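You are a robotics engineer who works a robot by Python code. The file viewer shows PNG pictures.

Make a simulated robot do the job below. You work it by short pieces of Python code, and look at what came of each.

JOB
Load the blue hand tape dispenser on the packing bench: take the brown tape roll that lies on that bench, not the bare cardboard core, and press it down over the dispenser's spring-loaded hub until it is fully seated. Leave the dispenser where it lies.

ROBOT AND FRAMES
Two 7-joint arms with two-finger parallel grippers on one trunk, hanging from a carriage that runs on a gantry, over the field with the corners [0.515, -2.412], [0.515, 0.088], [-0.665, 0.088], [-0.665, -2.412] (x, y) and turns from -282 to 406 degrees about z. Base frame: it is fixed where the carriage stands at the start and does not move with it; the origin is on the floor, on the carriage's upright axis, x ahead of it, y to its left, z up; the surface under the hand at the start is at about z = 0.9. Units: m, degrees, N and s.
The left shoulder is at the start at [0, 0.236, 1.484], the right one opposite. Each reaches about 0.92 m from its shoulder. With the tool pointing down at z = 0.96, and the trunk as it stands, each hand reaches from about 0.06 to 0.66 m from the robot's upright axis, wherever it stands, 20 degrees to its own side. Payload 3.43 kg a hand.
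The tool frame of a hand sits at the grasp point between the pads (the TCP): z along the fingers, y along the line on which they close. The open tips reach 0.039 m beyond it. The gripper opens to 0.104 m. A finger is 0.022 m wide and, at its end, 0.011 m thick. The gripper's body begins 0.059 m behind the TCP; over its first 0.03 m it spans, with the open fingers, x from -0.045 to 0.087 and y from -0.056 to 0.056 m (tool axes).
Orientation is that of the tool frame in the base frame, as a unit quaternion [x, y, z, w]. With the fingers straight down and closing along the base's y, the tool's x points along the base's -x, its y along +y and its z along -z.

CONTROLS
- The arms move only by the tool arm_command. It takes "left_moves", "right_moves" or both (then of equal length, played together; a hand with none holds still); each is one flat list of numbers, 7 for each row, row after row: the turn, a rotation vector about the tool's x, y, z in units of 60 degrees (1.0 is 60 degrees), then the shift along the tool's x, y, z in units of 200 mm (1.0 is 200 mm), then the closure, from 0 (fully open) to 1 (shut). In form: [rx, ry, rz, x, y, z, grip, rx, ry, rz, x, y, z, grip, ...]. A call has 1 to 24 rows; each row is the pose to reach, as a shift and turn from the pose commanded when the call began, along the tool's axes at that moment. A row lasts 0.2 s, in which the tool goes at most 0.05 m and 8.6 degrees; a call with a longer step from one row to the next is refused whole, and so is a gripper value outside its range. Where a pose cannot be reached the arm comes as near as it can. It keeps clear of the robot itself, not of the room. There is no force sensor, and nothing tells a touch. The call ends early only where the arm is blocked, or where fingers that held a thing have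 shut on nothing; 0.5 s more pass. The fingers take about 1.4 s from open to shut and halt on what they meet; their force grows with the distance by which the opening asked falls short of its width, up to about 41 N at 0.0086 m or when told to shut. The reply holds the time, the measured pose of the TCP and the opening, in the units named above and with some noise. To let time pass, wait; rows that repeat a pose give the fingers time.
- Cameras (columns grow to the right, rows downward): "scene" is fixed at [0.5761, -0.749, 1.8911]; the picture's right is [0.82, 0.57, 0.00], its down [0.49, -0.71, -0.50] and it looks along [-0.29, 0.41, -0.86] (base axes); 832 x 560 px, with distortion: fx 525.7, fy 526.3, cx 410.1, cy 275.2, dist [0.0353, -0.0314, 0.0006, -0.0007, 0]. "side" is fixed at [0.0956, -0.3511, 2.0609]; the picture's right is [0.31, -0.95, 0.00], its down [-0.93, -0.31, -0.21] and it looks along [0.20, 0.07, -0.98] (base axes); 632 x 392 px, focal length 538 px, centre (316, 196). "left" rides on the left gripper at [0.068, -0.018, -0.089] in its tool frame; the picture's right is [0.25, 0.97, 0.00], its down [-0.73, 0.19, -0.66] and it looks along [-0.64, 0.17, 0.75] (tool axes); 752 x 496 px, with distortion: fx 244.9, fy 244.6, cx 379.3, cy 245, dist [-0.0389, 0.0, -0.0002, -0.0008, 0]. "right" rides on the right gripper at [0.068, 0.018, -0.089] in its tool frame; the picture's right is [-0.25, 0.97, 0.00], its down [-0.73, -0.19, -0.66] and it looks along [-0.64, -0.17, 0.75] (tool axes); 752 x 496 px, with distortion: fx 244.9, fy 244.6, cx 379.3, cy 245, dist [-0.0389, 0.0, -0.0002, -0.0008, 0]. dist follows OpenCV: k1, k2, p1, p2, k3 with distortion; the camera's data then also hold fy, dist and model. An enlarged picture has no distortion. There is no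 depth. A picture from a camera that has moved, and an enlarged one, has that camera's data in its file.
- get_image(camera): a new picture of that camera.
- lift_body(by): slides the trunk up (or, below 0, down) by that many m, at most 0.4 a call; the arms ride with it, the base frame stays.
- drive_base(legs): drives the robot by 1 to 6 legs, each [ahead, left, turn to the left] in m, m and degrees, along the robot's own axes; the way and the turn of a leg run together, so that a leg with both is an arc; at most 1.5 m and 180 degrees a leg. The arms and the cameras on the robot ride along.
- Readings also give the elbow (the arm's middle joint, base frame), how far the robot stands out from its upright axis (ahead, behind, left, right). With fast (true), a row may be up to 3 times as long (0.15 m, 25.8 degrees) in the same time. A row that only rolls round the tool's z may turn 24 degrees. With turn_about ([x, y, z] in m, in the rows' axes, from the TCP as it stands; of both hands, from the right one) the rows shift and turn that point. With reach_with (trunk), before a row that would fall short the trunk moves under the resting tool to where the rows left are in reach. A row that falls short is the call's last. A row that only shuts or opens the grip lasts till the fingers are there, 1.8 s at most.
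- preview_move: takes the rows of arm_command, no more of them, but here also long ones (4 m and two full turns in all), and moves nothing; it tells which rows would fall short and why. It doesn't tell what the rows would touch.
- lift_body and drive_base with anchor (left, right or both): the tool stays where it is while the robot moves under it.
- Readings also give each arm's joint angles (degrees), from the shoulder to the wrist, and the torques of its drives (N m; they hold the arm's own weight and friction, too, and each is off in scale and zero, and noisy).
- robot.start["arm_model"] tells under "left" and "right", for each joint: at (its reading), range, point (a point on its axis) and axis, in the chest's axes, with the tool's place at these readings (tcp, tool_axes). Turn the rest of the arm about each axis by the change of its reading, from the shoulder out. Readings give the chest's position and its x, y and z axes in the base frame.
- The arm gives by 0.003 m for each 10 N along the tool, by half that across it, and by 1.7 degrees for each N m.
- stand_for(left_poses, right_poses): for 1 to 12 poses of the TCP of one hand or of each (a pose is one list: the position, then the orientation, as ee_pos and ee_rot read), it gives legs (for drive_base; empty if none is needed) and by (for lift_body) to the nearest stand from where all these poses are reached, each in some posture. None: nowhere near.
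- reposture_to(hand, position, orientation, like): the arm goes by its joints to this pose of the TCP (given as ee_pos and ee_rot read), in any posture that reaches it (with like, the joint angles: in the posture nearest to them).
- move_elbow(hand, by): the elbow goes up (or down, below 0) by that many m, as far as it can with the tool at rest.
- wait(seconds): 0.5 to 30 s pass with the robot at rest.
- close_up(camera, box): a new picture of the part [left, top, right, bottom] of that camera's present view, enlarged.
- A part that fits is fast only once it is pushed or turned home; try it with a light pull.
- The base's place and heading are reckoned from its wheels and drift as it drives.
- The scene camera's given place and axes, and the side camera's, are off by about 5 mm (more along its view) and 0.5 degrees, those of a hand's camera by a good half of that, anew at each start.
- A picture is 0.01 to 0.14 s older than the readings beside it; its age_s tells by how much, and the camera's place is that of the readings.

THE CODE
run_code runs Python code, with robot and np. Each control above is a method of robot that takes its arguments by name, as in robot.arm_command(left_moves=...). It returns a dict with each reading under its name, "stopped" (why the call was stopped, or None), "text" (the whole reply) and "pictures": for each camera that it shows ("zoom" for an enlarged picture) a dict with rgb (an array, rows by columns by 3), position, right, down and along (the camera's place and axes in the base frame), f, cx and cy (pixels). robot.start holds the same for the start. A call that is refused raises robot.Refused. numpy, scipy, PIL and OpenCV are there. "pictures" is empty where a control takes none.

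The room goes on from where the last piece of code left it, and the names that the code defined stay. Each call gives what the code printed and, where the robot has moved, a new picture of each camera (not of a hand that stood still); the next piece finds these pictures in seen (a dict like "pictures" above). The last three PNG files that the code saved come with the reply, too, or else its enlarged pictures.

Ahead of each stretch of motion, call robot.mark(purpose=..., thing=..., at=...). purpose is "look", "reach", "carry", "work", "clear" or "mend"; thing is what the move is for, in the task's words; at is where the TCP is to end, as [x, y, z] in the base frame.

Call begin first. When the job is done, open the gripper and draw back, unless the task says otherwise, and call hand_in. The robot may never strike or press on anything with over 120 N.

Request:
begin()

```text
The code runs in /workdir/runs/start0.
time: 0.0
left_ee_pos: [0.3994, 0.3374, 1.1032]
left_ee_rot: [0.0, 1.0, -0.001, 0.0]
left_grip_width: 0.1041
left_joint angles: [14.3, -25.0, 56.1, 79.9, 122.9, 144.2, 108.5]
left_joint torques: [0.55, 9.54, 14.42, 8.21, -0.04, 0.08, -0.44]
left_elbow: [0.0459, 0.2466, 1.22]
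right_ee_pos: [0.3279, -0.4715, 1.2206]
right_ee_rot: [0.0, 1.0, 0.0, 0.001]
right_grip_width: 0.1039
right_joint angles: [35.7, -37.4, 91.1, 64.4, 105.8, 163.9, 70.2]
right_joint torques: [-0.22, 9.25, 15.82, 13.07, -0.01, 0.02, 0.06]
right_elbow: [0.0435, -0.2688, 1.2877]
trunk travel left (down, up): [-0.498, 0.142]
robot x, y, heading: [-0.0018, -0.0019, -0.0]
stands out: [0.458, 0.17, 0.404, 0.538]
chest position: [0.0007, -0.0008, 1.4858]
chest axes: [[1.0, 0.0, 0.0], [0.0, 1.0, 0.0], [0.0, 0.0, 1.0]]
at 0 s; pictures: scene, right, left, side
```

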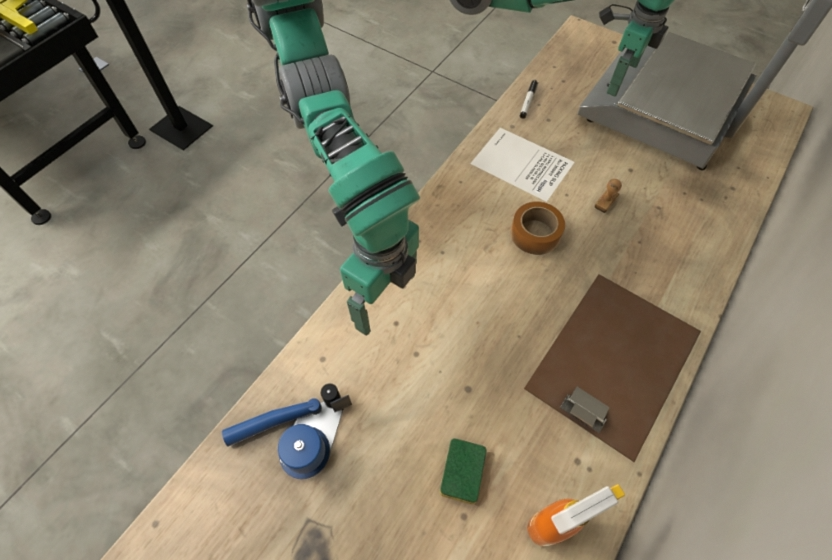

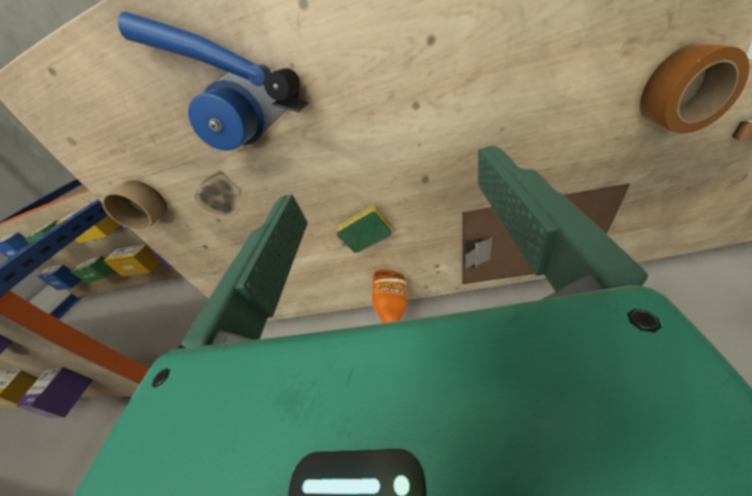

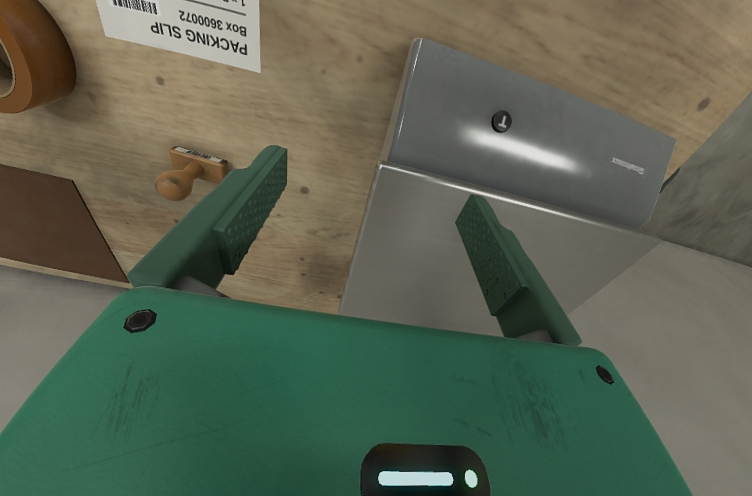

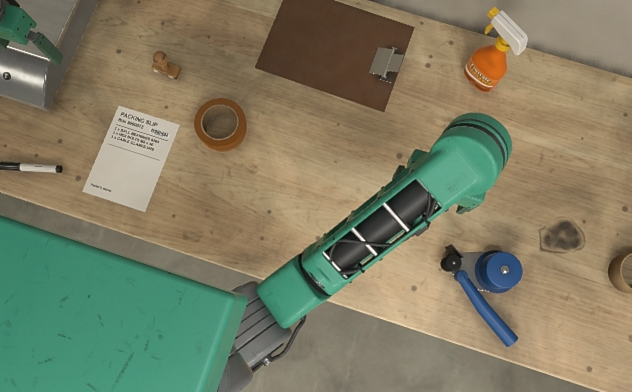

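```python
from PIL import Image
import json
print(robot.start.keys())
for k,v in robot.start['pictures'].items():
    print(k,{a:b for a,b in v.items() if a!='rgb'})
print(robot.start['arm_model'])
Z={}
def zoom(cam,box,name):
    r=robot.close_up(camera=cam,box=box)
    p=r['pictures']['zoom']
    Z[name]=p
    Image.fromarray(p['rgb']).save(name+'.png')
    print(name,p['rgb'].shape,{a:b for a,b in p.items() if a!='rgb'})
    return p
zoom('scene',[215,370,375,490],'sc_disp')
zoom('side',[425,235,545,355],'sd_disp')
zoom('right',[150,40,330,170],'r_disp')
```

```text
dict_keys(['stopped', 'text', 'time', 'left_ee_pos', 'left_ee_rot', 'left_grip_width', 'left_joint angles', 'left_joint torques', 'left_elbow', 'right_ee_pos', 'right_ee_rot', 'right_grip_width', 'right_joint angles', 'right_joint torques', 'right_elbow', 'trunk travel left (down, up)', 'robot x, y, heading', 'stands out', 'chest position', 'chest axes', 'pictures', 'arm_model'])
scene {'position': array([ 0.5761, -0.749 ,  1.8911]), 'right': array([0.8203, 0.5719, 0.    ]), 'down': array([ 0.4942, -0.7088, -0.5033]), 'along': array([-0.2878,  0.4128, -0.8641]), 'f': 525.7, 'cx': 410.1, 'cy': 275.2, 'fy': 526.3, 'dist': array([ 0.0353, -0.0314,  0.0006, -0.0007,  0.    ]), 'model': 'radial', 'age_s': 0.096}
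right {'position': array([ 0.2598, -0.4534,  1.3092]), 'right': array([2.542e-01, 9.671e-01, 1.000e-04]), 'down': array([ 0.7284, -0.1915,  0.6578]), 'along': array([ 0.6362, -0.1672, -0.7531]), 'f': 244.9, 'cx': 379.3, 'cy': 245.0, 'fy': 244.6, 'dist': array([-0.0389,  0.    , -0.0002, -0.0008,  0.    ]), 'model': 'radial', 'age_s': 0.019}
left {'position': array([0.3308, 0.3199, 1.1937]), 'right': array([-2.519e-01,  9.678e-01,  3.000e-04]), 'down': array([0.7295, 0.1897, 0.6572]), 'along': array([ 0.6359,  0.1658, -0.7538]), 'f': 244.9, 'cx': 379.3, 'cy': 245.0, 'fy': 244.6, 'dist': array([-0.0389,  0.    , -0.0002, -0.0008,  0.    ]), 'model': 'radial', 'age_s': 0.036}
side {'position': array([ 0.0956, -0.3511,  2.0609]), 'right': array([ 0.3133, -0.9497,  0.    ]), 'down': array([-0.9287, -0.3063, -0.2089]), 'along': array([ 0.1984,  0.0654, -0.9779]), 'f': 537.7, 'cx': 316.0, 'cy': 196.0, 'age_s': 0.064}
{'left': {'at': [14.32, -25.04, 56.11, 79.91, 122.85, 144.2, 108.53], 'range': [[-107.0, 107.0], [-66.0, 124.0], [-26.0, 95.0], [2.0, 147.0], [-164.0, 164.0], [-164.0, 164.0], [-172.0, 172.0]], 'point': [[0.0, 0.2359, 0.1028], [0.0, 0.2359, 0.0], [-0.0663, 0.219, -0.1465], [0.0457, 0.2476, -0.2656], [0.1677, 0.2787, -0.2575], [0.3994, 0.3379, -0.1658], [0.3994, 0.3379, -0.2358]], 'axis': [[0.0, 0.0, 1.0], [0.2474, -0.9689, 0.0], [0.2474, -0.9689, 0.0], [0.2474, -0.9689, 0.0], [-0.9047, -0.231, -0.3581], [-0.8211, 0.2752, 0.5001], [-0.0001, -0.0001, 1.0]], 'slides': [False, False, False, False, False, False, False], 'tcp': [0.3994, 0.3379, -0.3803], 'tool_axes': [[-1.0, -0.0001, -0.0001], [-0.0001, 1.0, 0.0001], [0.0001, 0.0001, -1.0]]}, 'right': {'at': [35.67, -37.41, 91.12, 64.36, 105.84, 163.87, 70.18], 'range': [[-107.0, 107.0], [-66.0, 124.0], [-26.0, 95.0], [2.0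, 147.0], [-164.0, 164.0], [-164.0, 164.0], [-172.0, 172.0]], 'point': [[0.0, -0.2359, 0.1028], [0.0, -0.2359, 0.0], [-0.0798, -0.1786, -0.1284], [0.0441, -0.2676, -0.1939], [0.1449, -0.3399, -0.1703], [0.3284, -0.4716, -0.0498], [0.3285, -0.4716, -0.1198]], 'axis': [[0.0, 0.0, -1.0], [-0.5831, -0.8124, 0.0], [-0.5831, -0.8124, 0.0], [-0.5831, -0.8124, 0.0], [0.7169, -0.5145, 0.4705], [0.8148, -0.2939, -0.4998], [0.0005, -0.0001, -1.0]], 'slides': [False, False, False, False, False, False, False], 'tcp': [0.3285, -0.4716, -0.2643], 'tool_axes': [[-1.0, 0.0002, -0.0005], [0.0002, 1.0, -0.0001], [0.0005, -0.0001, -1.0]]}}
sc_disp (563, 832, 3) {'position': array([ 0.5761, -0.749 ,  1.8911]), 'right': array([0.8203, 0.5719, 0.    ]), 'down': array([ 0.4942, -0.7088, -0.5033]), 'along': array([-0.2878,  0.4128, -0.8641]), 'f': 2483.0, 'cx': 956.1, 'cy': -444.4, 'age_s': 0.096}
sd_disp (392, 632, 3) {'position': array([ 0.0956, -0.3511,  2.0609]), 'right': array([ 0.3133, -0.9497,  0.    ]), 'down': array([-0.9287, -0.3063, -0.2089]), 'along': array([ 0.1984,  0.0654, -0.9779]), 'f': 1756.4, 'cx': -236.1, 'cy': -127.4, 'age_s': 0.064}
r_disp (497, 752, 3) {'position': array([ 0.2598, -0.4534,  1.3092]), 'right': array([2.542e-01, 9.671e-01, 1.000e-04]), 'down': array([ 0.7284, -0.1915,  0.6578]), 'along': array([ 0.6362, -0.1672, -0.7531]), 'f': 840.9, 'cx': 882.9, 'cy': 756.1, 'age_s': 0.019}
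at 0 s; pictures: sc_disp.png, sd_disp.png, r_disp.png
```

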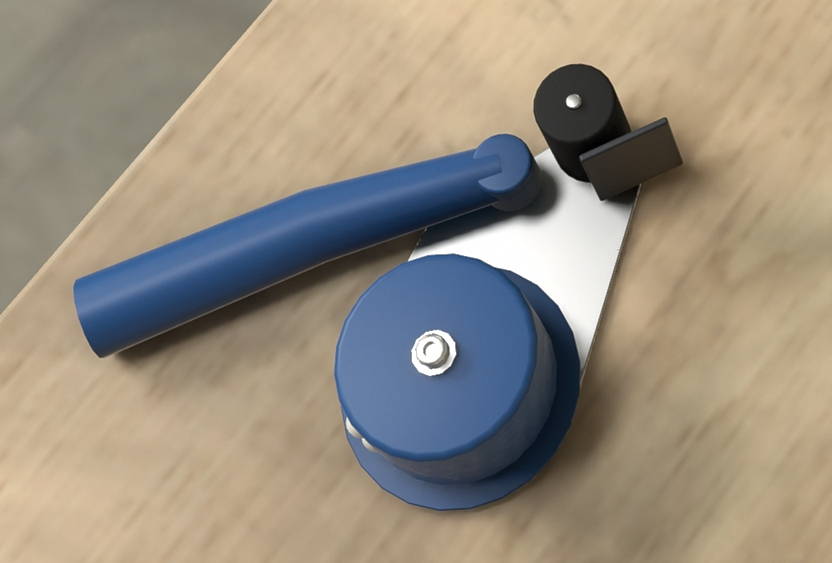

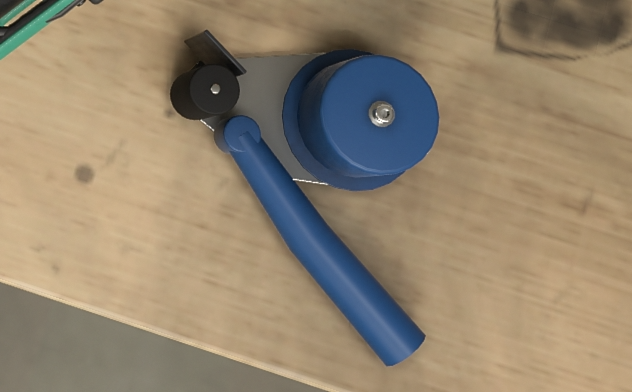

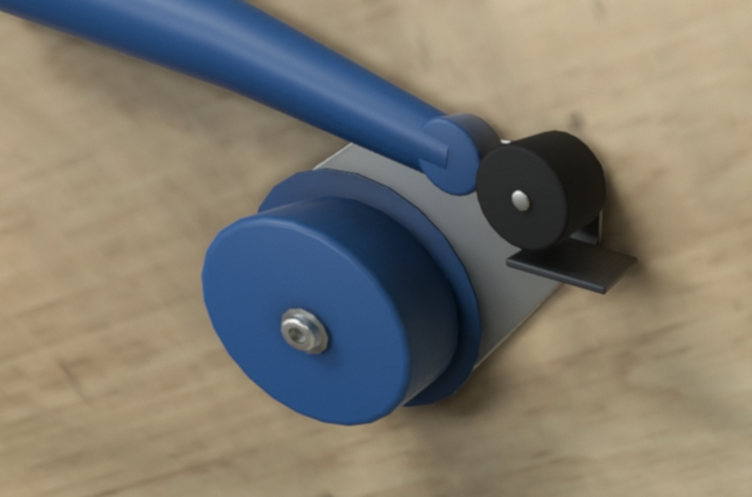

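```python
zoom('scene',[490,190,590,265],'sc_roll')
zoom('side',[180,90,260,160],'sd_roll')
zoom('right',[625,30,752,145],'r_roll')
```

```text
sc_roll (563, 832, 3) {'position': array([ 0.5761, -0.749 ,  1.8911]), 'right': array([0.8203, 0.5719, 0.    ]), 'down': array([ 0.4942, -0.7088, -0.5033]), 'along': array([-0.2878,  0.4128, -0.8641]), 'f': 3959.3, 'cx': -560.3, 'cy': 640.1, 'age_s': 0.096}
sd_roll (392, 632, 3) {'position': array([ 0.0956, -0.3511,  2.0609]), 'right': array([ 0.3133, -0.9497,  0.    ]), 'down': array([-0.9287, -0.3063, -0.2089]), 'along': array([ 0.1984,  0.0654, -0.9779]), 'f': 3011.0, 'cx': 853.6, 'cy': 593.6, 'age_s': 0.064}
r_roll (497, 752, 3) {'position': array([ 0.2598, -0.4534,  1.3092]), 'right': array([2.542e-01, 9.671e-01, 1.000e-04]), 'down': array([ 0.7284, -0.1915,  0.6578]), 'along': array([ 0.6362, -0.1672, -0.7531]), 'f': 772.4, 'cx': -754.7, 'cy': 830.1, 'age_s': 0.019}
at 0 s; pictures: sc_roll.png, sd_roll.png, r_roll.png
```

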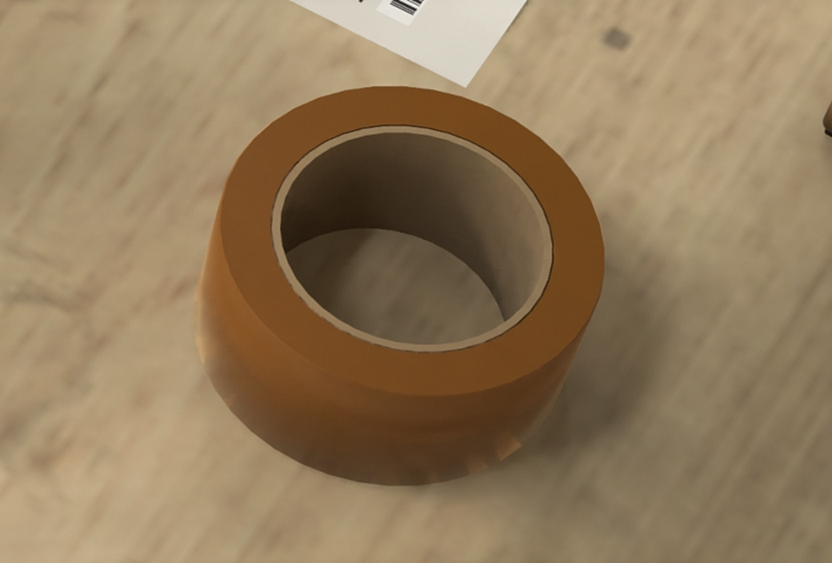

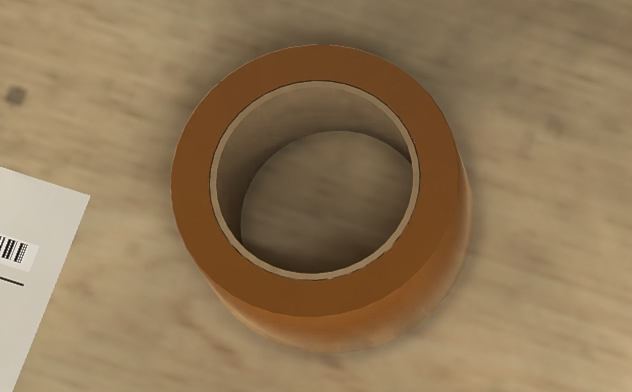

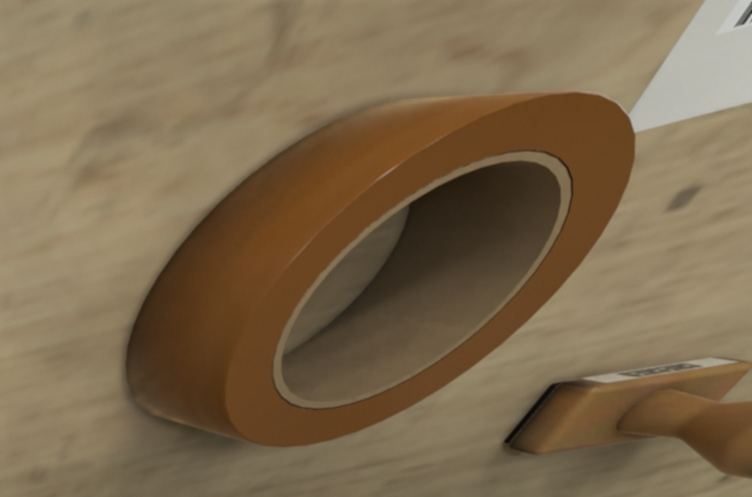

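```python
zoom('scene',[265,415,345,485],'sc_hub')
zoom('side',[465,240,535,300],'sd_hub')
zoom('right',[175,70,275,160],'r_hub')
```

```text
sc_hub (563, 832, 3) {'position': array([ 0.5761, -0.749 ,  1.8911]), 'right': array([0.8203, 0.5719, 0.    ]), 'down': array([ 0.4942, -0.7088, -0.5033]), 'along': array([-0.2878,  0.4128, -0.8641]), 'f': 4262.1, 'cx': 1263.0, 'cy': -1125.9, 'age_s': 0.096}
sd_hub (392, 632, 3) {'position': array([ 0.0956, -0.3511,  2.0609]), 'right': array([ 0.3133, -0.9497,  0.    ]), 'down': array([-0.9287, -0.3063, -0.2089]), 'along': array([ 0.1984,  0.0654, -0.9779]), 'f': 3512.8, 'cx': -886.1, 'cy': -287.5, 'age_s': 0.064}
r_hub (497, 752, 3) {'position': array([ 0.2598, -0.4534,  1.3092]), 'right': array([2.542e-01, 9.671e-01, 1.000e-04]), 'down': array([ 0.7284, -0.1915,  0.6578]), 'along': array([ 0.6362, -0.1672, -0.7531]), 'f': 1236.9, 'cx': 1184.5, 'cy': 931.4, 'age_s': 0.019}
at 0 s; pictures: sc_hub.png, sd_hub.png, r_hub.png
```

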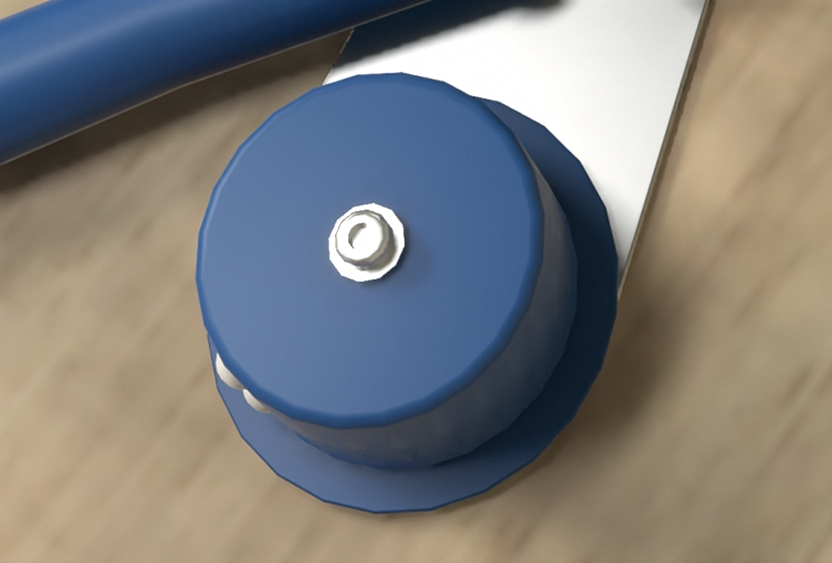

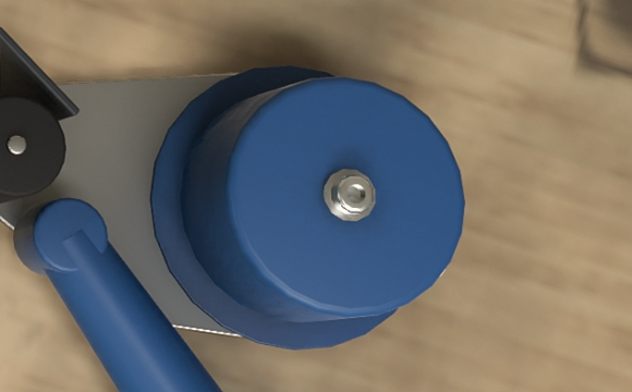

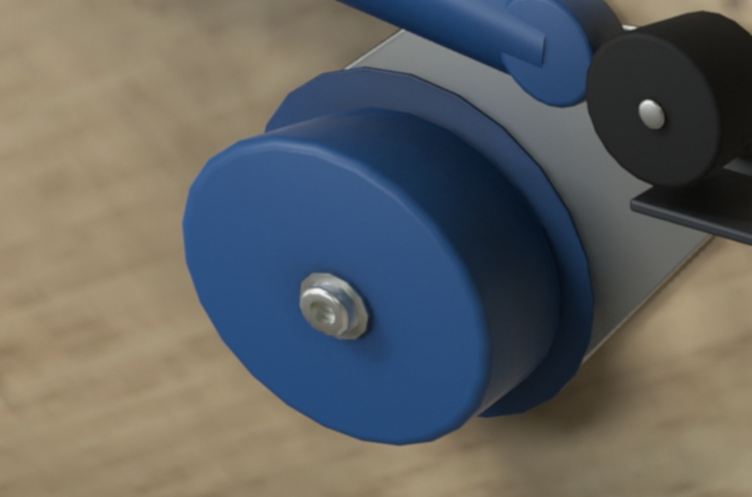

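```python
import cv2
from scipy.optimize import least_squares
from scipy.spatial.transform import Rotation as Rot
def ray(p,u,v):
    fy=p.get('fy',p['f'])
    if 'dist' in p:
        K=np.array([[p['f'],0,p['cx']],[0,fy,p['cy']],[0,0,1]])
        x,y=cv2.undistortPoints(np.array([[[u,v]]],float),K,np.array(p['dist']))[0,0]
    else:
        x=(u-p['cx'])/p['f']; y=(v-p['cy'])/fy
    d=x*np.array(p['right'])+y*np.array(p['down'])+np.array(p['along'])
    return np.array(p['position']),d/np.linalg.norm(d)
def proj(p,X):
    X=np.atleast_2d(X)-np.array(p['position'])
    M=np.array([p['right'],p['down'],p['along']])
    c=X@M.T
    fy=p.get('fy',p['f'])
    if 'dist' in p:
        K=np.array([[p['f'],0,p['cx']],[0,fy,p['cy']],[0,0,1]])
        return cv2.projectPoints(c,np.zeros(3),np.zeros(3),K,np.array(p['dist']))[0][:,0]
    return np.c_[c[:,0]/c[:,2]*p['f']+p['cx'],c[:,1]/c[:,2]*fy+p['cy']]
def onz(p,u,v,z):
    o,d=ray(p,u,v); return o+d*(z-o[2])/d[2]
def tri(obs):
    A=np.zeros((3,3));b=np.zeros(3);rs=[ray(*o) for o in obs]
    for o,d in rs:
        P=np.eye(3)-np.outer(d,d);A+=P;b+=P@o
    X=np.linalg.solve(A,b)
    return X,[round(float(np.linalg.norm((np.eye(3)-np.outer(d,d))@(X-o))),4) for o,d in rs]
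np.set_printoptions(precision=4,suppress=True)
print('hub',tri([(Z['sc_hub'],366.5,242.5),(Z['sd_hub'],349.5,195),(Z['r_hub'],335,306)]))
print('hub',tri([(Z['sc_hub'],366.5,242.5),(Z['r_hub'],335,306)]))
print('hub',tri([(Z['sc_hub'],366.5,242.5),(Z['sd_hub'],349.5,195)]))
print('roller pin',tri([(Z['sc_disp'],573,101),(Z['sd_disp'],215,89),(Z['r_disp'],520,200)]))
print('roll',tri([(Z['sc_roll'],412.5,238),(Z['sd_roll'],314.5,180),(Z['r_roll'],430,272)]))
print('paper corner',tri([(Z['sc_roll'],466,87),(Z['sd_roll'],90,195)]))
for z in [0.9,0.93,0.95,0.96]:
    print(z,onz(Z['sc_roll'],412.5,238,z),onz(Z['sd_roll'],314.5,180,z),onz(Z['r_roll'],430,272,z))
    print(z,onz(Z['sc_hub'],366.5,242.5,z),onz(Z['sd_hub'],349.5,195,z),onz(Z['r_hub'],335,306,z))
zoom('left',[0,0,160,130],'l_roll')
```

```text
hub (array([ 0.295 , -0.6923,  0.9523]), [0.0056, 0.0009, 0.0051])
hub (array([ 0.295 , -0.6918,  0.9521]), [0.0053, 0.0053])
hub (array([ 0.2972, -0.6917,  0.9496]), [0.003, 0.003])
roller pin (array([ 0.2772, -0.589 ,  0.9521]), [0.0049, 0.001, 0.0044])
roll (array([ 0.4133, -0.0208,  0.9421]), [0.0039, 0.0032, 0.0046])
paper corner (array([0.3939, 0.0758, 0.8964]), [0.0025, 0.0025])
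0.9 [0.4098 0.0133 0.9   ] [ 0.4257 -0.0117  0.9   ] [0.4263 0.0312 0.9   ]
0.9 [ 0.2846 -0.6863  0.9   ] [ 0.3044 -0.7095  0.9   ] [ 0.295  -0.7302  0.9   ]
0.93 [ 0.4148 -0.0098  0.93  ] [ 0.4171 -0.0205  0.93  ] [ 0.4141 -0.0043  0.93  ]
0.93 [ 0.2934 -0.6882  0.93  ] [ 0.299  -0.7002  0.93  ] [ 0.2924 -0.7099  0.93  ]
0.95 [ 0.4182 -0.0252  0.95  ] [ 0.4114 -0.0263  0.95  ] [ 0.406 -0.028  0.95 ]
0.95 [ 0.2993 -0.6894  0.95  ] [ 0.2954 -0.694   0.95  ] [ 0.2907 -0.6964  0.95  ]
0.96 [ 0.4198 -0.0329  0.96  ] [ 0.4086 -0.0292  0.96  ] [ 0.4019 -0.0399  0.96  ]
0.96 [ 0.3022 -0.6901  0.96  ] [ 0.2936 -0.6909  0.96  ] [ 0.2898 -0.6897  0.96  ]
l_roll (497, 752, 3) {'position': array([0.3308, 0.3199, 1.1937]), 'right': array([-0.2519,  0.9678,  0.0003]), 'down': array([0.7295, 0.1897, 0.6572]), 'along': array([ 0.6359,  0.1658, -0.7538]), 'f': 647.6, 'cx': 1302.7, 'cy': 814.4, 'age_s': 0.036}
at 0 s; pictures: l_roll.png
```

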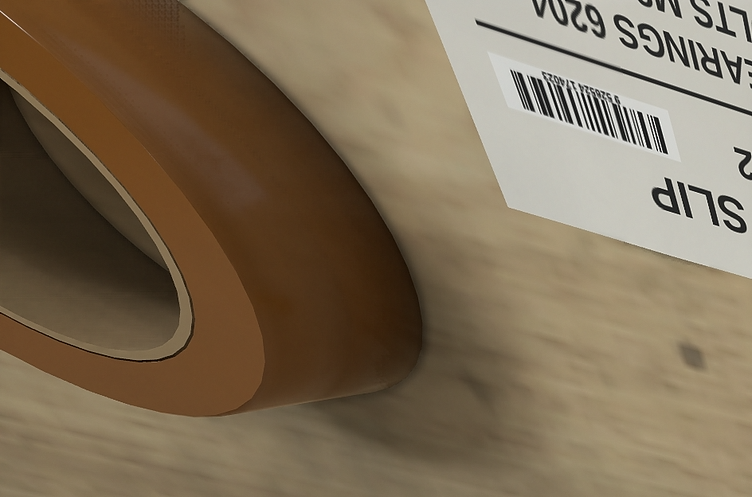

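```python
from scipy.ndimage import map_coordinates, gaussian_filter
def circ(c,r,th,n=None):
    if n is None:
        return np.c_[c[0]+r*np.cos(th),c[1]+r*np.sin(th),np.full(len(th),c[2])]
    n=np.array(n)/np.linalg.norm(n); a=np.array([1.,0,0]); a-=n*(a@n); a/=np.linalg.norm(a); b=np.cross(n,a)
    return np.array(c)+r*np.outer(np.cos(th),a)+r*np.outer(np.sin(th),b)
def fitc(P):
    A=np.c_[2*P[:,0],2*P[:,1],np.ones(len(P))];s=np.linalg.lstsq(A,(P[:,:2]**2).sum(1),rcond=None)[0]
    x0=[s[0],s[1],np.sqrt(s[2]+s[0]**2+s[1]**2)]
    r=least_squares(lambda x:np.hypot(P[:,0]-x[0],P[:,1]-x[1])-x[2],x0,loss='soft_l1',f_scale=0.0002)
    return r.x,np.std(r.fun)
def edges(p,c,r,th,w=6,sig=1.0):
    im=gaussian_filter(p['rgb'].astype(float),(sig,sig,0))
    a=proj(p,circ(c,r,th));t=proj(p,circ(c,r,th+0.01))-a
    n=np.c_[t[:,1],-t[:,0]];n/=np.linalg.norm(n,axis=1)[:,None]
    s=np.arange(-w,w+.01,.25);out=[]
    for ai,ni in zip(a,n):
        q=ai+s[:,None]*ni
        v=np.stack([map_coordinates(im[...,k],[q[:,1],q[:,0]],order=1,mode='nearest') for k in range(3)],1)
        g=np.linalg.norm(v[4:]-v[:-4],axis=1);out.append(q[2+np.argmax(g)])
    return np.array(out)
def fit_pts(p,pts,z,refine=True,th=None,w=4):
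    P=np.array([onz(p,u,v,z) for u,v in pts]);x,e=fitc(P)
    if refine:
        if th is None: th=np.linspace(0,2*np.pi,120,endpoint=False)
        pts=edges(p,[x[0],x[1],z],x[2],th,w)
        P=np.array([onz(p,u,v,z) for u,v in pts]);x,e=fitc(P)
    return x,e,np.array(pts)
zt=0.946
for nm,pts in [('sc_roll',[(220,225),(400,86),(604,255),(430,395),(280,122),(560,352)]),('sd_roll',[(171,185),(320,44),(459,175),(310,316)]),('r_roll',[(225,400),(280,446),(634,140),(570,93),(390,172),(500,342)])]:
    print(nm,'outer',fit_pts(Z[nm],pts,zt)[:2])
for nm,pts in [('sc_roll',[(281,225),(400,132),(545,250),(425,345)]),('sd_roll',[(217,182),(318,87),(413,177),(312,273)]),('r_roll',[(282,370),(315,402),(560,190),(515,161),(408,203)])]:
    print(nm,'inner',fit_pts(Z[nm],pts,zt,w=3)[:2])
for z in [0.894,0.898,0.902]:
    print(z,'bottom outer scene',fit_pts(Z['sc_roll'],[(205,365),(240,421),(300,465),(400,486),(480,470),(520,447)],z,False)[:2])
    print(z,'bottom outer right',fit_pts(Z['r_roll'],[(127,370),(140,305),(200,222),(280,152),(350,112)],z,False)[:2])
zh=0.951
for nm,pts in [('sc_hub',[(196,265),(385,72),(543,235),(350,426),(235,150),(490,365)]),('sd_hub',[(228,195),(340,77),(465,205),(350,316)]),('r_hub',[(183,225),(260,138),(489,340),(400,444),(245,365),(420,205)])]:
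    print(nm,'hub top',fit_pts(Z[nm],pts,zh)[:2])
for z in [0.9,0.904,0.908]:
    print(z,'flange scene',fit_pts(Z['sc_hub'],[(243,440),(325,502),(430,510),(525,466),(595,380),(618,275),(582,162),(500,101)],z,False)[:2])
    print(z,'flange side',fit_pts(Z['sd_hub'],[(151,200),(170,130),(230,77),(290,66),(175,285),(260,344),(330,347),(385,322)],z,False)[:2])
    print(z,'flange right',fit_pts(Z['r_hub'],[(268,125),(320,75),(410,73),(500,125),(570,215),(594,310),(555,395),(500,417)],z,False)[:2])
    print(z,'hub base scene',fit_pts(Z['sc_hub'],[(577,280),(560,370),(500,440),(420,468),(340,458)],z,False)[:2])
```

```text
sc_roll outer (array([ 0.417 , -0.0218,  0.056 ]), np.float64(0.0002509471493972264))
sd_roll outer (array([ 0.4129, -0.0251,  0.0559]), np.float64(0.000488044313292511))
r_roll outer (array([ 0.4132, -0.0257,  0.0558]), np.float64(0.00021398786632359772))
sc_roll inner (array([ 0.4169, -0.0218,  0.0384]), np.float64(0.00012024793740533608))
sd_roll inner (array([ 0.4129, -0.0249,  0.0383]), np.float64(9.126366902612722e-05))
r_roll inner (array([ 0.4134, -0.0255,  0.0384]), np.float64(0.0005203062134116035))
0.894 bottom outer scene (array([ 0.4171, -0.0201,  0.0554]), np.float64(0.00029852395963375584))
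0.894 bottom outer right (array([ 0.4143, -0.0209,  0.0569]), np.float64(0.00045317292692287944))
0.898 bottom outer scene (array([ 0.4177, -0.023 ,  0.0551]), np.float64(0.0002972969375026687))
0.898 bottom outer right (array([ 0.4128, -0.0251,  0.0563]), np.float64(0.0004485231091945831))
0.902 bottom outer scene (array([ 0.4184, -0.026 ,  0.0549]), np.float64(0.0002960706374064579))
0.902 bottom outer right (array([ 0.4114, -0.0292,  0.0558]), np.float64(0.00044387519467603683))
sc_hub hub top (array([ 0.3008, -0.6897,  0.0373]), np.float64(0.00029034442824588466))
sd_hub hub top (array([ 0.2949, -0.6926,  0.0371]), np.float64(0.00042645036230474766))
r_hub hub top (array([ 0.2904, -0.6938,  0.0372]), np.float64(0.0003157121483273419))
0.9 flange scene (array([ 0.3008, -0.6893,  0.0464]), np.float64(9.03707518047773e-05))
0.9 flange side (array([ 0.2946, -0.6926,  0.0463]), np.float64(0.00038565692108803696))
0.9 flange right (array([ 0.2906, -0.6933,  0.0464]), np.float64(0.000196291882339889))
0.9 hub base scene (array([ 0.3034, -0.6899,  0.0356]), np.float64(0.00025907396014043923))
0.904 flange scene (array([ 0.3019, -0.6895,  0.0462]), np.float64(9.000236840944252e-05))
0.904 flange side (array([ 0.294 , -0.6914,  0.0461]), np.float64(0.00038428460877745546))
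0.904 flange right (array([ 0.2903, -0.6909,  0.0459]), np.float64(0.00019435733925817728))
0.904 hub base scene (array([ 0.3045, -0.6902,  0.0354]), np.float64(0.00025797253146764873))
0.908 flange scene (array([ 0.303 , -0.6897,  0.046 ]), np.float64(8.96340383153571e-05))
0.908 flange side (array([ 0.2933, -0.6902,  0.0459]), np.float64(0.0003829122349666088))
0.908 flange right (array([ 0.29  , -0.6886,  0.0455]), np.float64(0.00019242363054249219))
0.908 hub base scene (array([ 0.3056, -0.6904,  0.0353]), np.float64(0.0002568713851475443))
at 0 s; pictures: none, as the robot has not moved
```

```python
R0=Rot.from_quat([0,1,0,0])
cmd={'p':np.array([0.3283,-0.4716,1.2200]),'R':R0,'g':0.0}
def g_of(w): return float(np.clip(1-w/0.104,0,1))
def rows_for(ps,gs,Rs=None):
    out=[]
    for i,(p,g) in enumerate(zip(ps,gs)):
        R=cmd['R'] if Rs is None else Rs[i]
        rv=np.degrees((cmd['R'].inv()*R).as_rotvec())/60
        d=cmd['R'].inv().apply(np.array(p)-cmd['p'])/0.2
        out+= [float(x) for x in (*rv,*d,g)]
    return out
LOG=[]
def show(r):
    print('t',r['time'],'stopped',r['stopped'],'pos',np.array(r['right_ee_pos']),'cmd',cmd['p'],'rot err',np.degrees((Rot.from_quat(r['right_ee_rot'])*R0.inv()).as_rotvec()),'w',r['right_grip_width'])
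    print('  q',r['right_joint angles'],'tau',r['right_joint torques'],'chest',r['chest position'])
def go(ps,gs,Rs=None):
    r=robot.arm_command(right_moves=rows_for(ps,gs,Rs))
    cmd['p']=np.array(ps[-1],float);cmd['g']=gs[-1]
    if Rs is not None: cmd['R']=Rs[-1]
    LOG.append((dict(cmd),r));show(r)
    if r['stopped']: print(r['text'])
    return r
def ease(n):
    t=np.arange(1,n+1)/n; return 3*t**2-2*t**3
def bez(ctrl,n):
    from math import comb
    ctrl=np.array(ctrl,float);k=len(ctrl)-1;t=np.linspace(0,1,400)[:,None]
    P=sum(comb(k,i)*t**i*(1-t)**(k-i)*ctrl[i] for i in range(k+1))
    s=np.r_[0,np.cumsum(np.linalg.norm(np.diff(P,axis=0),axis=1))]
    e=ease(n)*s[-1]
    return np.stack([np.interp(e,s,P[:,j]) for j in range(3)],1)
hover=np.array([0.414,-0.071,1.02])
ps=bez([cmd['p'],hover+[0,0,0.09],hover],16)
gs=list(np.linspace(0,g_of(0.05),17)[1:])
print(np.linalg.norm(np.diff(np.r_[[cmd['p']],ps],axis=0),axis=1).max())
print(robot.preview_move(right_moves=rows_for(ps,gs))['text'])
key=[hover,[0.414,-0.071,0.963],[0.414,-0.071,1.06],[0.35,-0.4,1.08],[0.295,-0.739,1.06],[0.295,-0.739,0.99],[0.295,-0.692,1.04],[0.295,-0.692,0.975]]
print(robot.preview_move(right_moves=rows_for(key,[0.5]*len(key)))['text'])
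# spring catches
for uv in [(228,372),(255,400)]:
    for z in np.arange(0.905,0.95,0.005):
        P=onz(Z['sc_hub'],*uv,z)-[0.3008,-0.6897,0]
        print(uv,round(z,3),P[:2],round(np.hypot(*P[:2]),4),round(np.degrees(np.arctan2(P[1],P[0]))))
```

```text
0.04390514916235212
every row is in reach
every row is in reach
(228, 372) 0.905 [-0.0215 -0.0358] 0.0418 -121
(228, 372) 0.91 [-0.02   -0.0359] 0.0411 -119
(228, 372) 0.915 [-0.0185 -0.036 ] 0.0405 -117
(228, 372) 0.92 [-0.017  -0.0362] 0.0399 -115
(228, 372) 0.925 [-0.0155 -0.0363] 0.0394 -113
(228, 372) 0.93 [-0.014  -0.0364] 0.039 -111
(228, 372) 0.935 [-0.0125 -0.0365] 0.0386 -109
(228, 372) 0.94 [-0.011  -0.0366] 0.0382 -107
(228, 372) 0.945 [-0.0095 -0.0367] 0.0379 -104
(255, 400) 0.905 [-0.0126 -0.0368] 0.0389 -109
(255, 400) 0.91 [-0.0111 -0.037 ] 0.0386 -107
(255, 400) 0.915 [-0.0097 -0.0371] 0.0383 -105
(255, 400) 0.92 [-0.0082 -0.0372] 0.0381 -102
(255, 400) 0.925 [-0.0067 -0.0373] 0.0379 -100
(255, 400) 0.93 [-0.0053 -0.0374] 0.0378 -98
(255, 400) 0.935 [-0.0038 -0.0375] 0.0377 -96
(255, 400) 0.94 [-0.0024 -0.0376] 0.0377 -94
(255, 400) 0.945 [-0.0009 -0.0378] 0.0378 -91
at 0 s; pictures: scene, side
```

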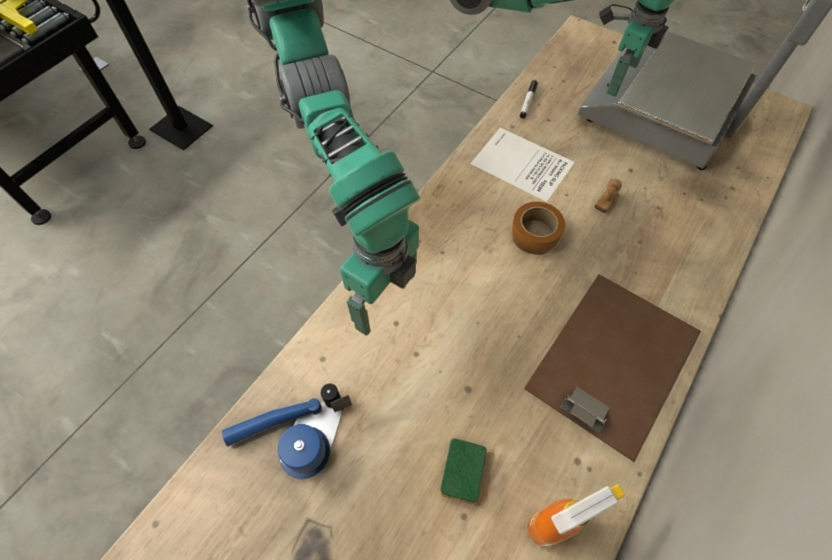

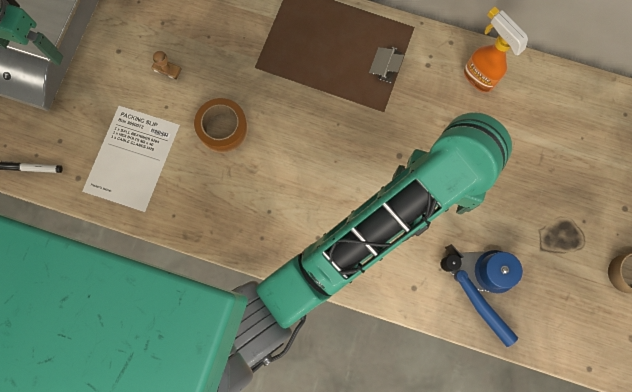

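```python
robot.mark(purpose="reach",thing="brown tape roll",at=[0.414,-0.071,0.963])
r=go(ps,gs)
print(r['text'])
zoom('right',[320,90,600,320],'r_roll2')
```

```text
t 3.7 stopped None pos [ 0.4131 -0.0705  1.0197] cmd [ 0.414 -0.071  1.02 ] rot err [-0.2292  0.     -0.2292] w 0.0505
  q [-21.8, -16.9, 47.6, 68.7, 136.8, 123.6, 158.9] tau [0.64, 11.06, 14.87, 13.79, 0.12, -0.06, 0.06] chest [0.0002, -0.0006, 1.4838]
time: 3.7
left_ee_pos: [0.3993, 0.3374, 1.1031]
left_ee_rot: [0.0, 1.0, -0.001, 0.0]
left_grip_width: 0.1041
left_joint angles: [14.3, -25.1, 56.3, 79.9, 122.7, 144.4, 108.4]
left_joint torques: [0.71, 9.76, 14.42, 8.0, -0.02, 0.13, -0.44]
left_elbow: [0.0481, 0.2465, 1.2156]
right_ee_pos: [0.4131, -0.0705, 1.0197]
right_ee_rot: [0.002, 1.0, -0.002, 0.0]
right_grip_width: 0.0505
right_joint angles: [-21.8, -16.9, 47.6, 68.7, 136.8, 123.6, 158.9]
right_joint torques: [0.64, 11.06, 14.87, 13.79, 0.12, -0.06, 0.06]
right_elbow: [0.0609, -0.2087, 1.2118]
right joints allow a turn about the tool's z of: [10.0, -340.0]
trunk travel left (down, up): [-0.498, 0.142]
robot x, y, heading: [-0.0018, -0.0019, -0.0]
stands out: [0.47, 0.149, 0.404, 0.328]
chest position: [0.0002, -0.0006, 1.4838]
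chest axes: [[1.0, 0.0, -0.0001], [0.0, 1.0, 0.0], [0.0001, 0.0, 1.0]]
r_roll2 (497, 752, 3) {'position': array([ 0.3445, -0.051 ,  1.1086]), 'right': array([ 0.2568,  0.9665, -0.003 ]), 'down': array([ 0.7283, -0.1915,  0.6579]), 'along': array([ 0.6353, -0.1711, -0.7531]), 'f': 502.5, 'cx': 198.0, 'cy': 336.4, 'age_s': 0.043}
at 4 s; pictures: scene, right, side, r_roll2.png
```

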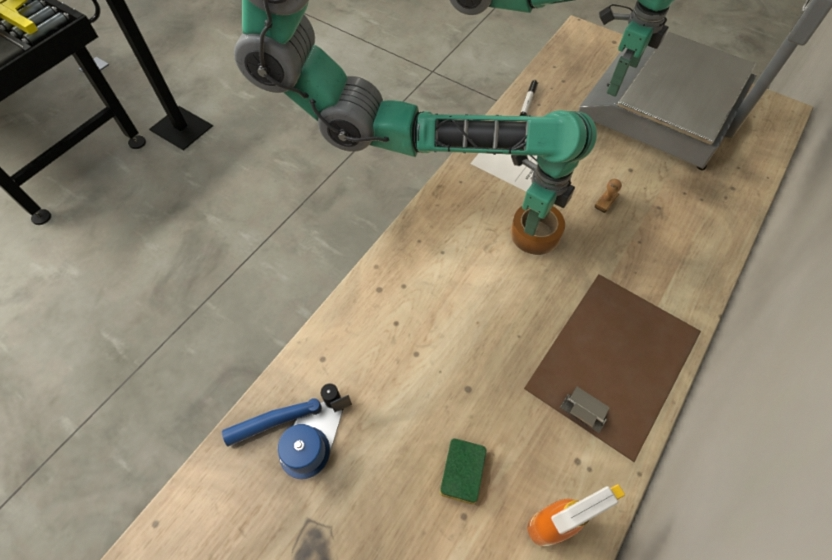

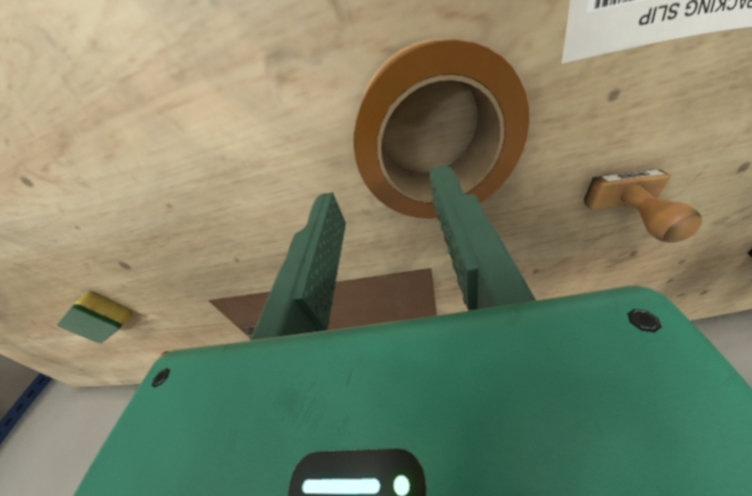

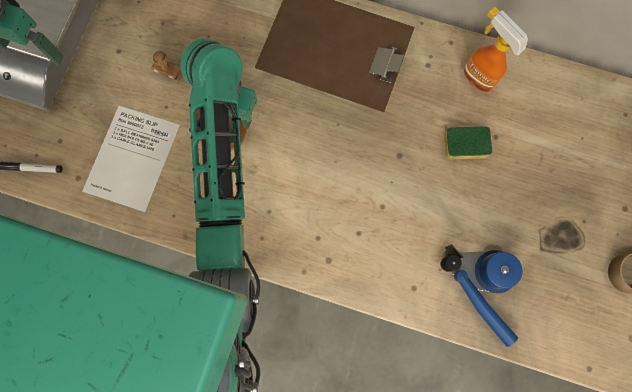

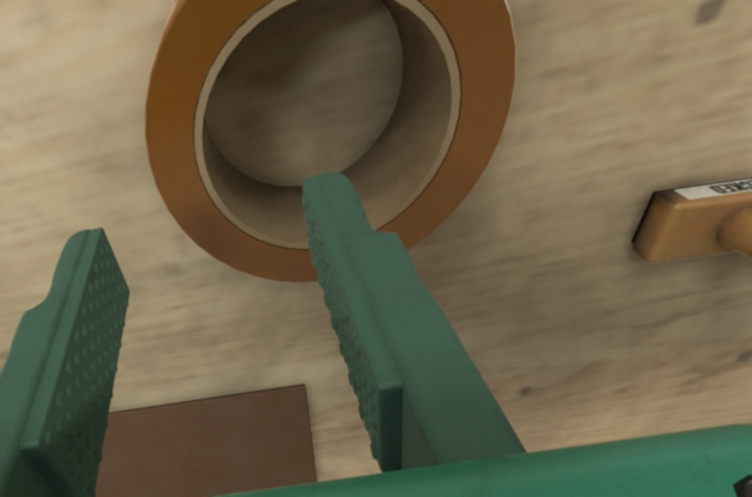

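```python
p=zoom('right',[290,25,580,245],'r_roll3')
pr=seen['right']
def conv(pa,pb,pts): return proj(pb,np.array([ray(pa,u,v)[0]+ray(pa,u,v)[1] for u,v in pts]))
o=conv(pr,p,[(354,140),(450,39),(529,110),(410,215)])
i=conv(pr,p,[(381,140),(450,80),(500,122),(415,197)])
b=conv(Z['r_roll2'],p,[(207,128),(240,170),(290,186),(360,158),(395,105),(402,55),(388,10)])
for z in [0.944,0.946,0.948,0.95]:
    print(z,fit_pts(p,o,z,w=6)[:2],fit_pts(p,i,z,w=4)[:2],fit_pts(p,b,z-0.048,False)[:2])
tcp=np.array(r['right_ee_pos']);Rm=Rot.from_quat(r['right_ee_rot'])
for y in [-0.0252,0.0252]:
    print(proj(Z['r_roll2'],tcp+Rm.apply([[0.011,y,0.039],[-0.011,y,0.039]])))
zoom('scene',[490,180,590,265],'sc_roll2')
```

```text
r_roll3 (497, 752, 3) {'position': array([ 0.3445, -0.051 ,  1.1086]), 'right': array([ 0.2568,  0.9665, -0.003 ]), 'down': array([ 0.7283, -0.1915,  0.6579]), 'along': array([ 0.6353, -0.1711, -0.7531]), 'f': 515.9, 'cx': 246.5, 'cy': 497.0, 'age_s': 0.043}
0.944 (array([ 0.4103, -0.0276,  0.0572]), np.float64(0.0006208504093056465)) (array([ 0.411 , -0.0274,  0.0392]), np.float64(0.0006166559385917893)) (array([ 0.4105, -0.0275,  0.039 ]), np.float64(0.00020620028738498145))
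0.946 (array([ 0.4095, -0.0278,  0.0565]), np.float64(0.0006131220964463444)) (array([ 0.4102, -0.0276,  0.0388]), np.float64(0.0006087882999301075)) (array([ 0.4099, -0.0277,  0.0386]), np.float64(0.00020415814761713105))
0.948 (array([ 0.4087, -0.0281,  0.0558]), np.float64(0.000605394414431613)) (array([ 0.4094, -0.0279,  0.0383]), np.float64(0.0006018993206314715)) (array([ 0.4093, -0.028 ,  0.0382]), np.float64(0.00020211828296254762))
0.95 (array([ 0.4079, -0.0284,  0.0551]), np.float64(0.0005976674080608753)) (array([ 0.4086, -0.0282,  0.0378]), np.float64(0.0005961980342850241)) (array([ 0.4087, -0.0282,  0.0379]), np.float64(0.00020008071026782442))
[[ 97.2391 216.1041]
 [124.4739 279.1924]]
[[276.3694 171.8462]
 [288.0038 242.7763]]
sc_roll2 (563, 832, 3) {'position': array([ 0.5761, -0.749 ,  1.8911]), 'right': array([0.8203, 0.5719, 0.    ]), 'down': array([ 0.4942, -0.7088, -0.5033]), 'along': array([-0.2878,  0.4128, -0.8641]), 'f': 3493.4, 'cx': -445.2, 'cy': 631.0, 'age_s': 0.12}
at 4 s; pictures: r_roll3.png, sc_roll2.png
```

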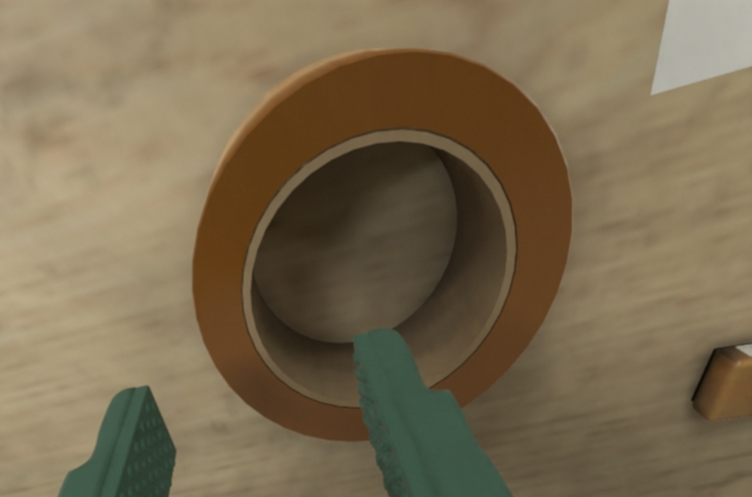

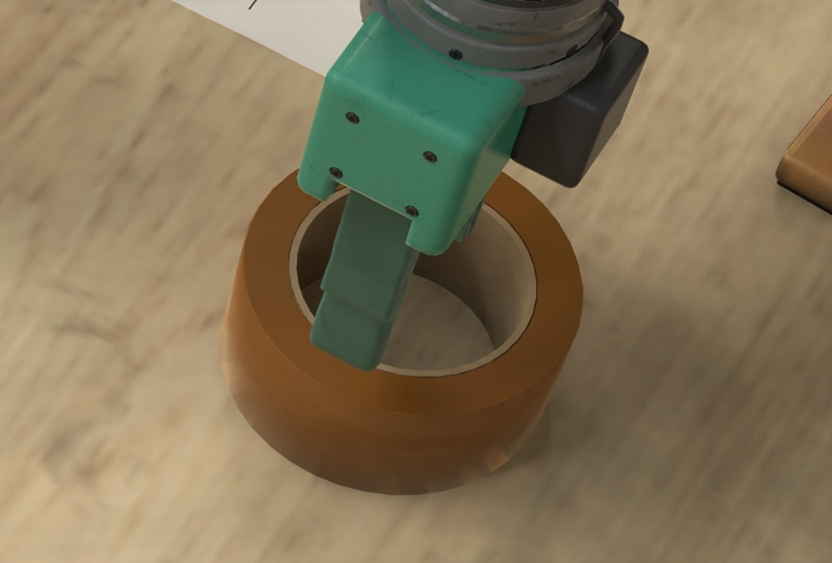

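```python
def toolpt(p,rd,u,v,z):
    tcp=np.array(rd['right_ee_pos']);Rm=Rot.from_quat(rd['right_ee_rot'])
    o,d=ray(p,u,v);o=Rm.inv().apply(o-tcp);d=Rm.inv().apply(d)
    return o+d*(z-o[2])/d[2]
for uv in [(101,228),(129,293),(303,182),(306,245)]: print(toolpt(Z['r_roll2'],r,*uv,0.039))
for uv in [(292,195),(307,224),(479,151),(478,185)]: print(toolpt(robot.start['pictures']['right'],robot.start,*uv,0.039))
zoom('right',[290,150,490,282],'r_tips')
print(proj(Z['sc_roll2'],tcp+Rm.apply([[0.011,-0.0362,0.039],[-0.011,-0.0362,0.039]])))
im=Image.fromarray(robot.start['pictures']['right']['rgb']).crop((260,120,540,260)).resize((1120,560),Image.BICUBIC);im.save('start_tips.png')
```

```text
[ 0.0073 -0.0256  0.039 ]
[-0.0163 -0.0256  0.039 ]
[0.0064 0.0316 0.039 ]
[-0.0131  0.0302  0.039 ]
[ 0.0114 -0.0501  0.039 ]
[-0.0103 -0.0508  0.039 ]
[0.0103 0.0569 0.039 ]
[-0.0097  0.0562  0.039 ]
r_tips (497, 752, 3) {'position': array([ 0.3445, -0.051 ,  1.1086]), 'right': array([ 0.2568,  0.9665, -0.003 ]), 'down': array([ 0.7283, -0.1915,  0.6579]), 'along': array([ 0.6353, -0.1711, -0.7531]), 'f': 908.4, 'cx': 334.6, 'cy': 358.0, 'age_s': 0.043}
[[266.3638 367.4668]
 [327.893  400.8069]]
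at 4 s; pictures: r_tips.png, start_tips.png
```

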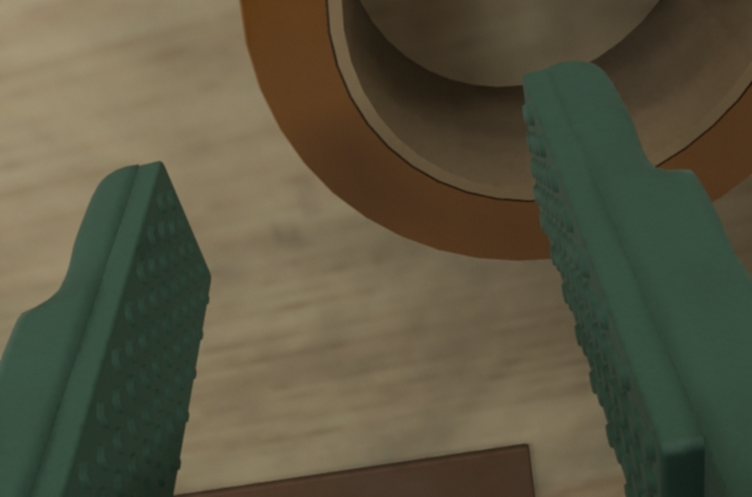

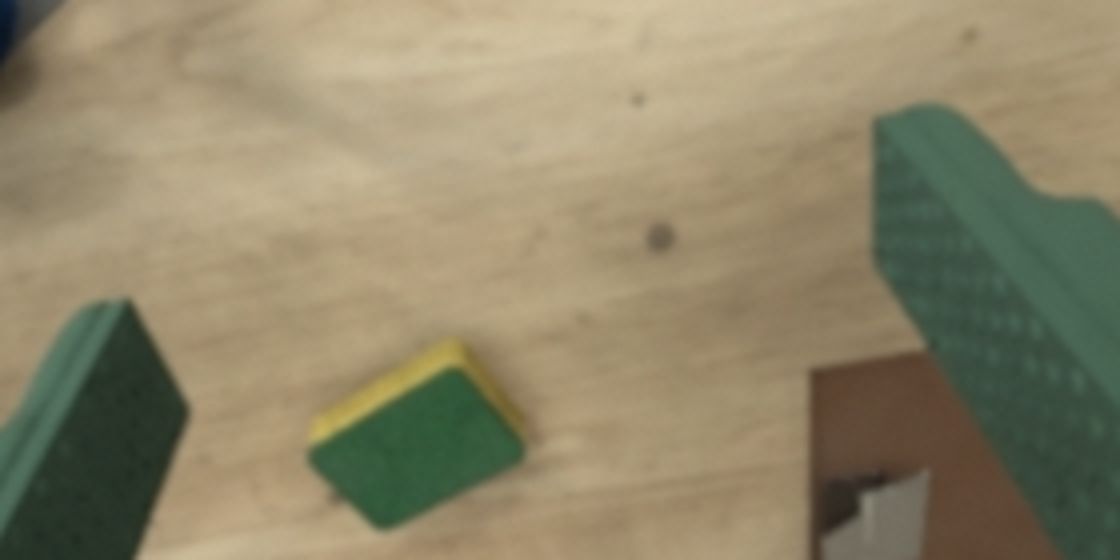

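```python
grasp=np.array([0.410,-0.0773,0.952])
robot.mark(purpose="reach",thing="brown tape roll",at=list(grasp))
ps=list(bez([cmd['p'],grasp+[0,0,0.035],grasp],6))
gs=list(np.linspace(g_of(0.05),g_of(0.04),7)[1:])
r=go(ps+[grasp],gs+[1.0])
rg=r
zoom('right',[310,70,630,310],'r_grip')
zoom('scene',[490,185,590,265],'sc_grip')
```

```text
t 6.4 stopped None pos [ 0.4104 -0.0767  0.9529] cmd [ 0.41   -0.0773  0.952 ] rot err [-0.1146  0.1146 -0.1146] w 0.0187
  q [-21.3, -14.1, 39.3, 65.9, 143.7, 111.3, 165.2] tau [-0.33, 11.36, 14.61, 14.29, -0.09, 0.02, 0.07] chest [0.0001, -0.0006, 1.4838]
r_grip (497, 752, 3) {'position': array([ 0.3418, -0.057 ,  1.0408]), 'right': array([ 0.2529,  0.9675, -0.0046]), 'down': array([ 0.731 , -0.1879,  0.656 ]), 'along': array([ 0.6338, -0.1692, -0.7547]), 'f': 473.2, 'cx': 183.0, 'cy': 364.5, 'age_s': 0.046}
sc_grip (563, 832, 3) {'position': array([ 0.5761, -0.749 ,  1.8911]), 'right': array([0.8203, 0.5719, 0.    ]), 'down': array([ 0.4942, -0.7088, -0.5033]), 'along': array([-0.2878,  0.4128, -0.8641]), 'f': 3711.8, 'cx': -499.3, 'cy': 635.3, 'age_s': 0.089}
at 6 s; pictures: scene, right, side, r_grip.png, sc_grip.png
```

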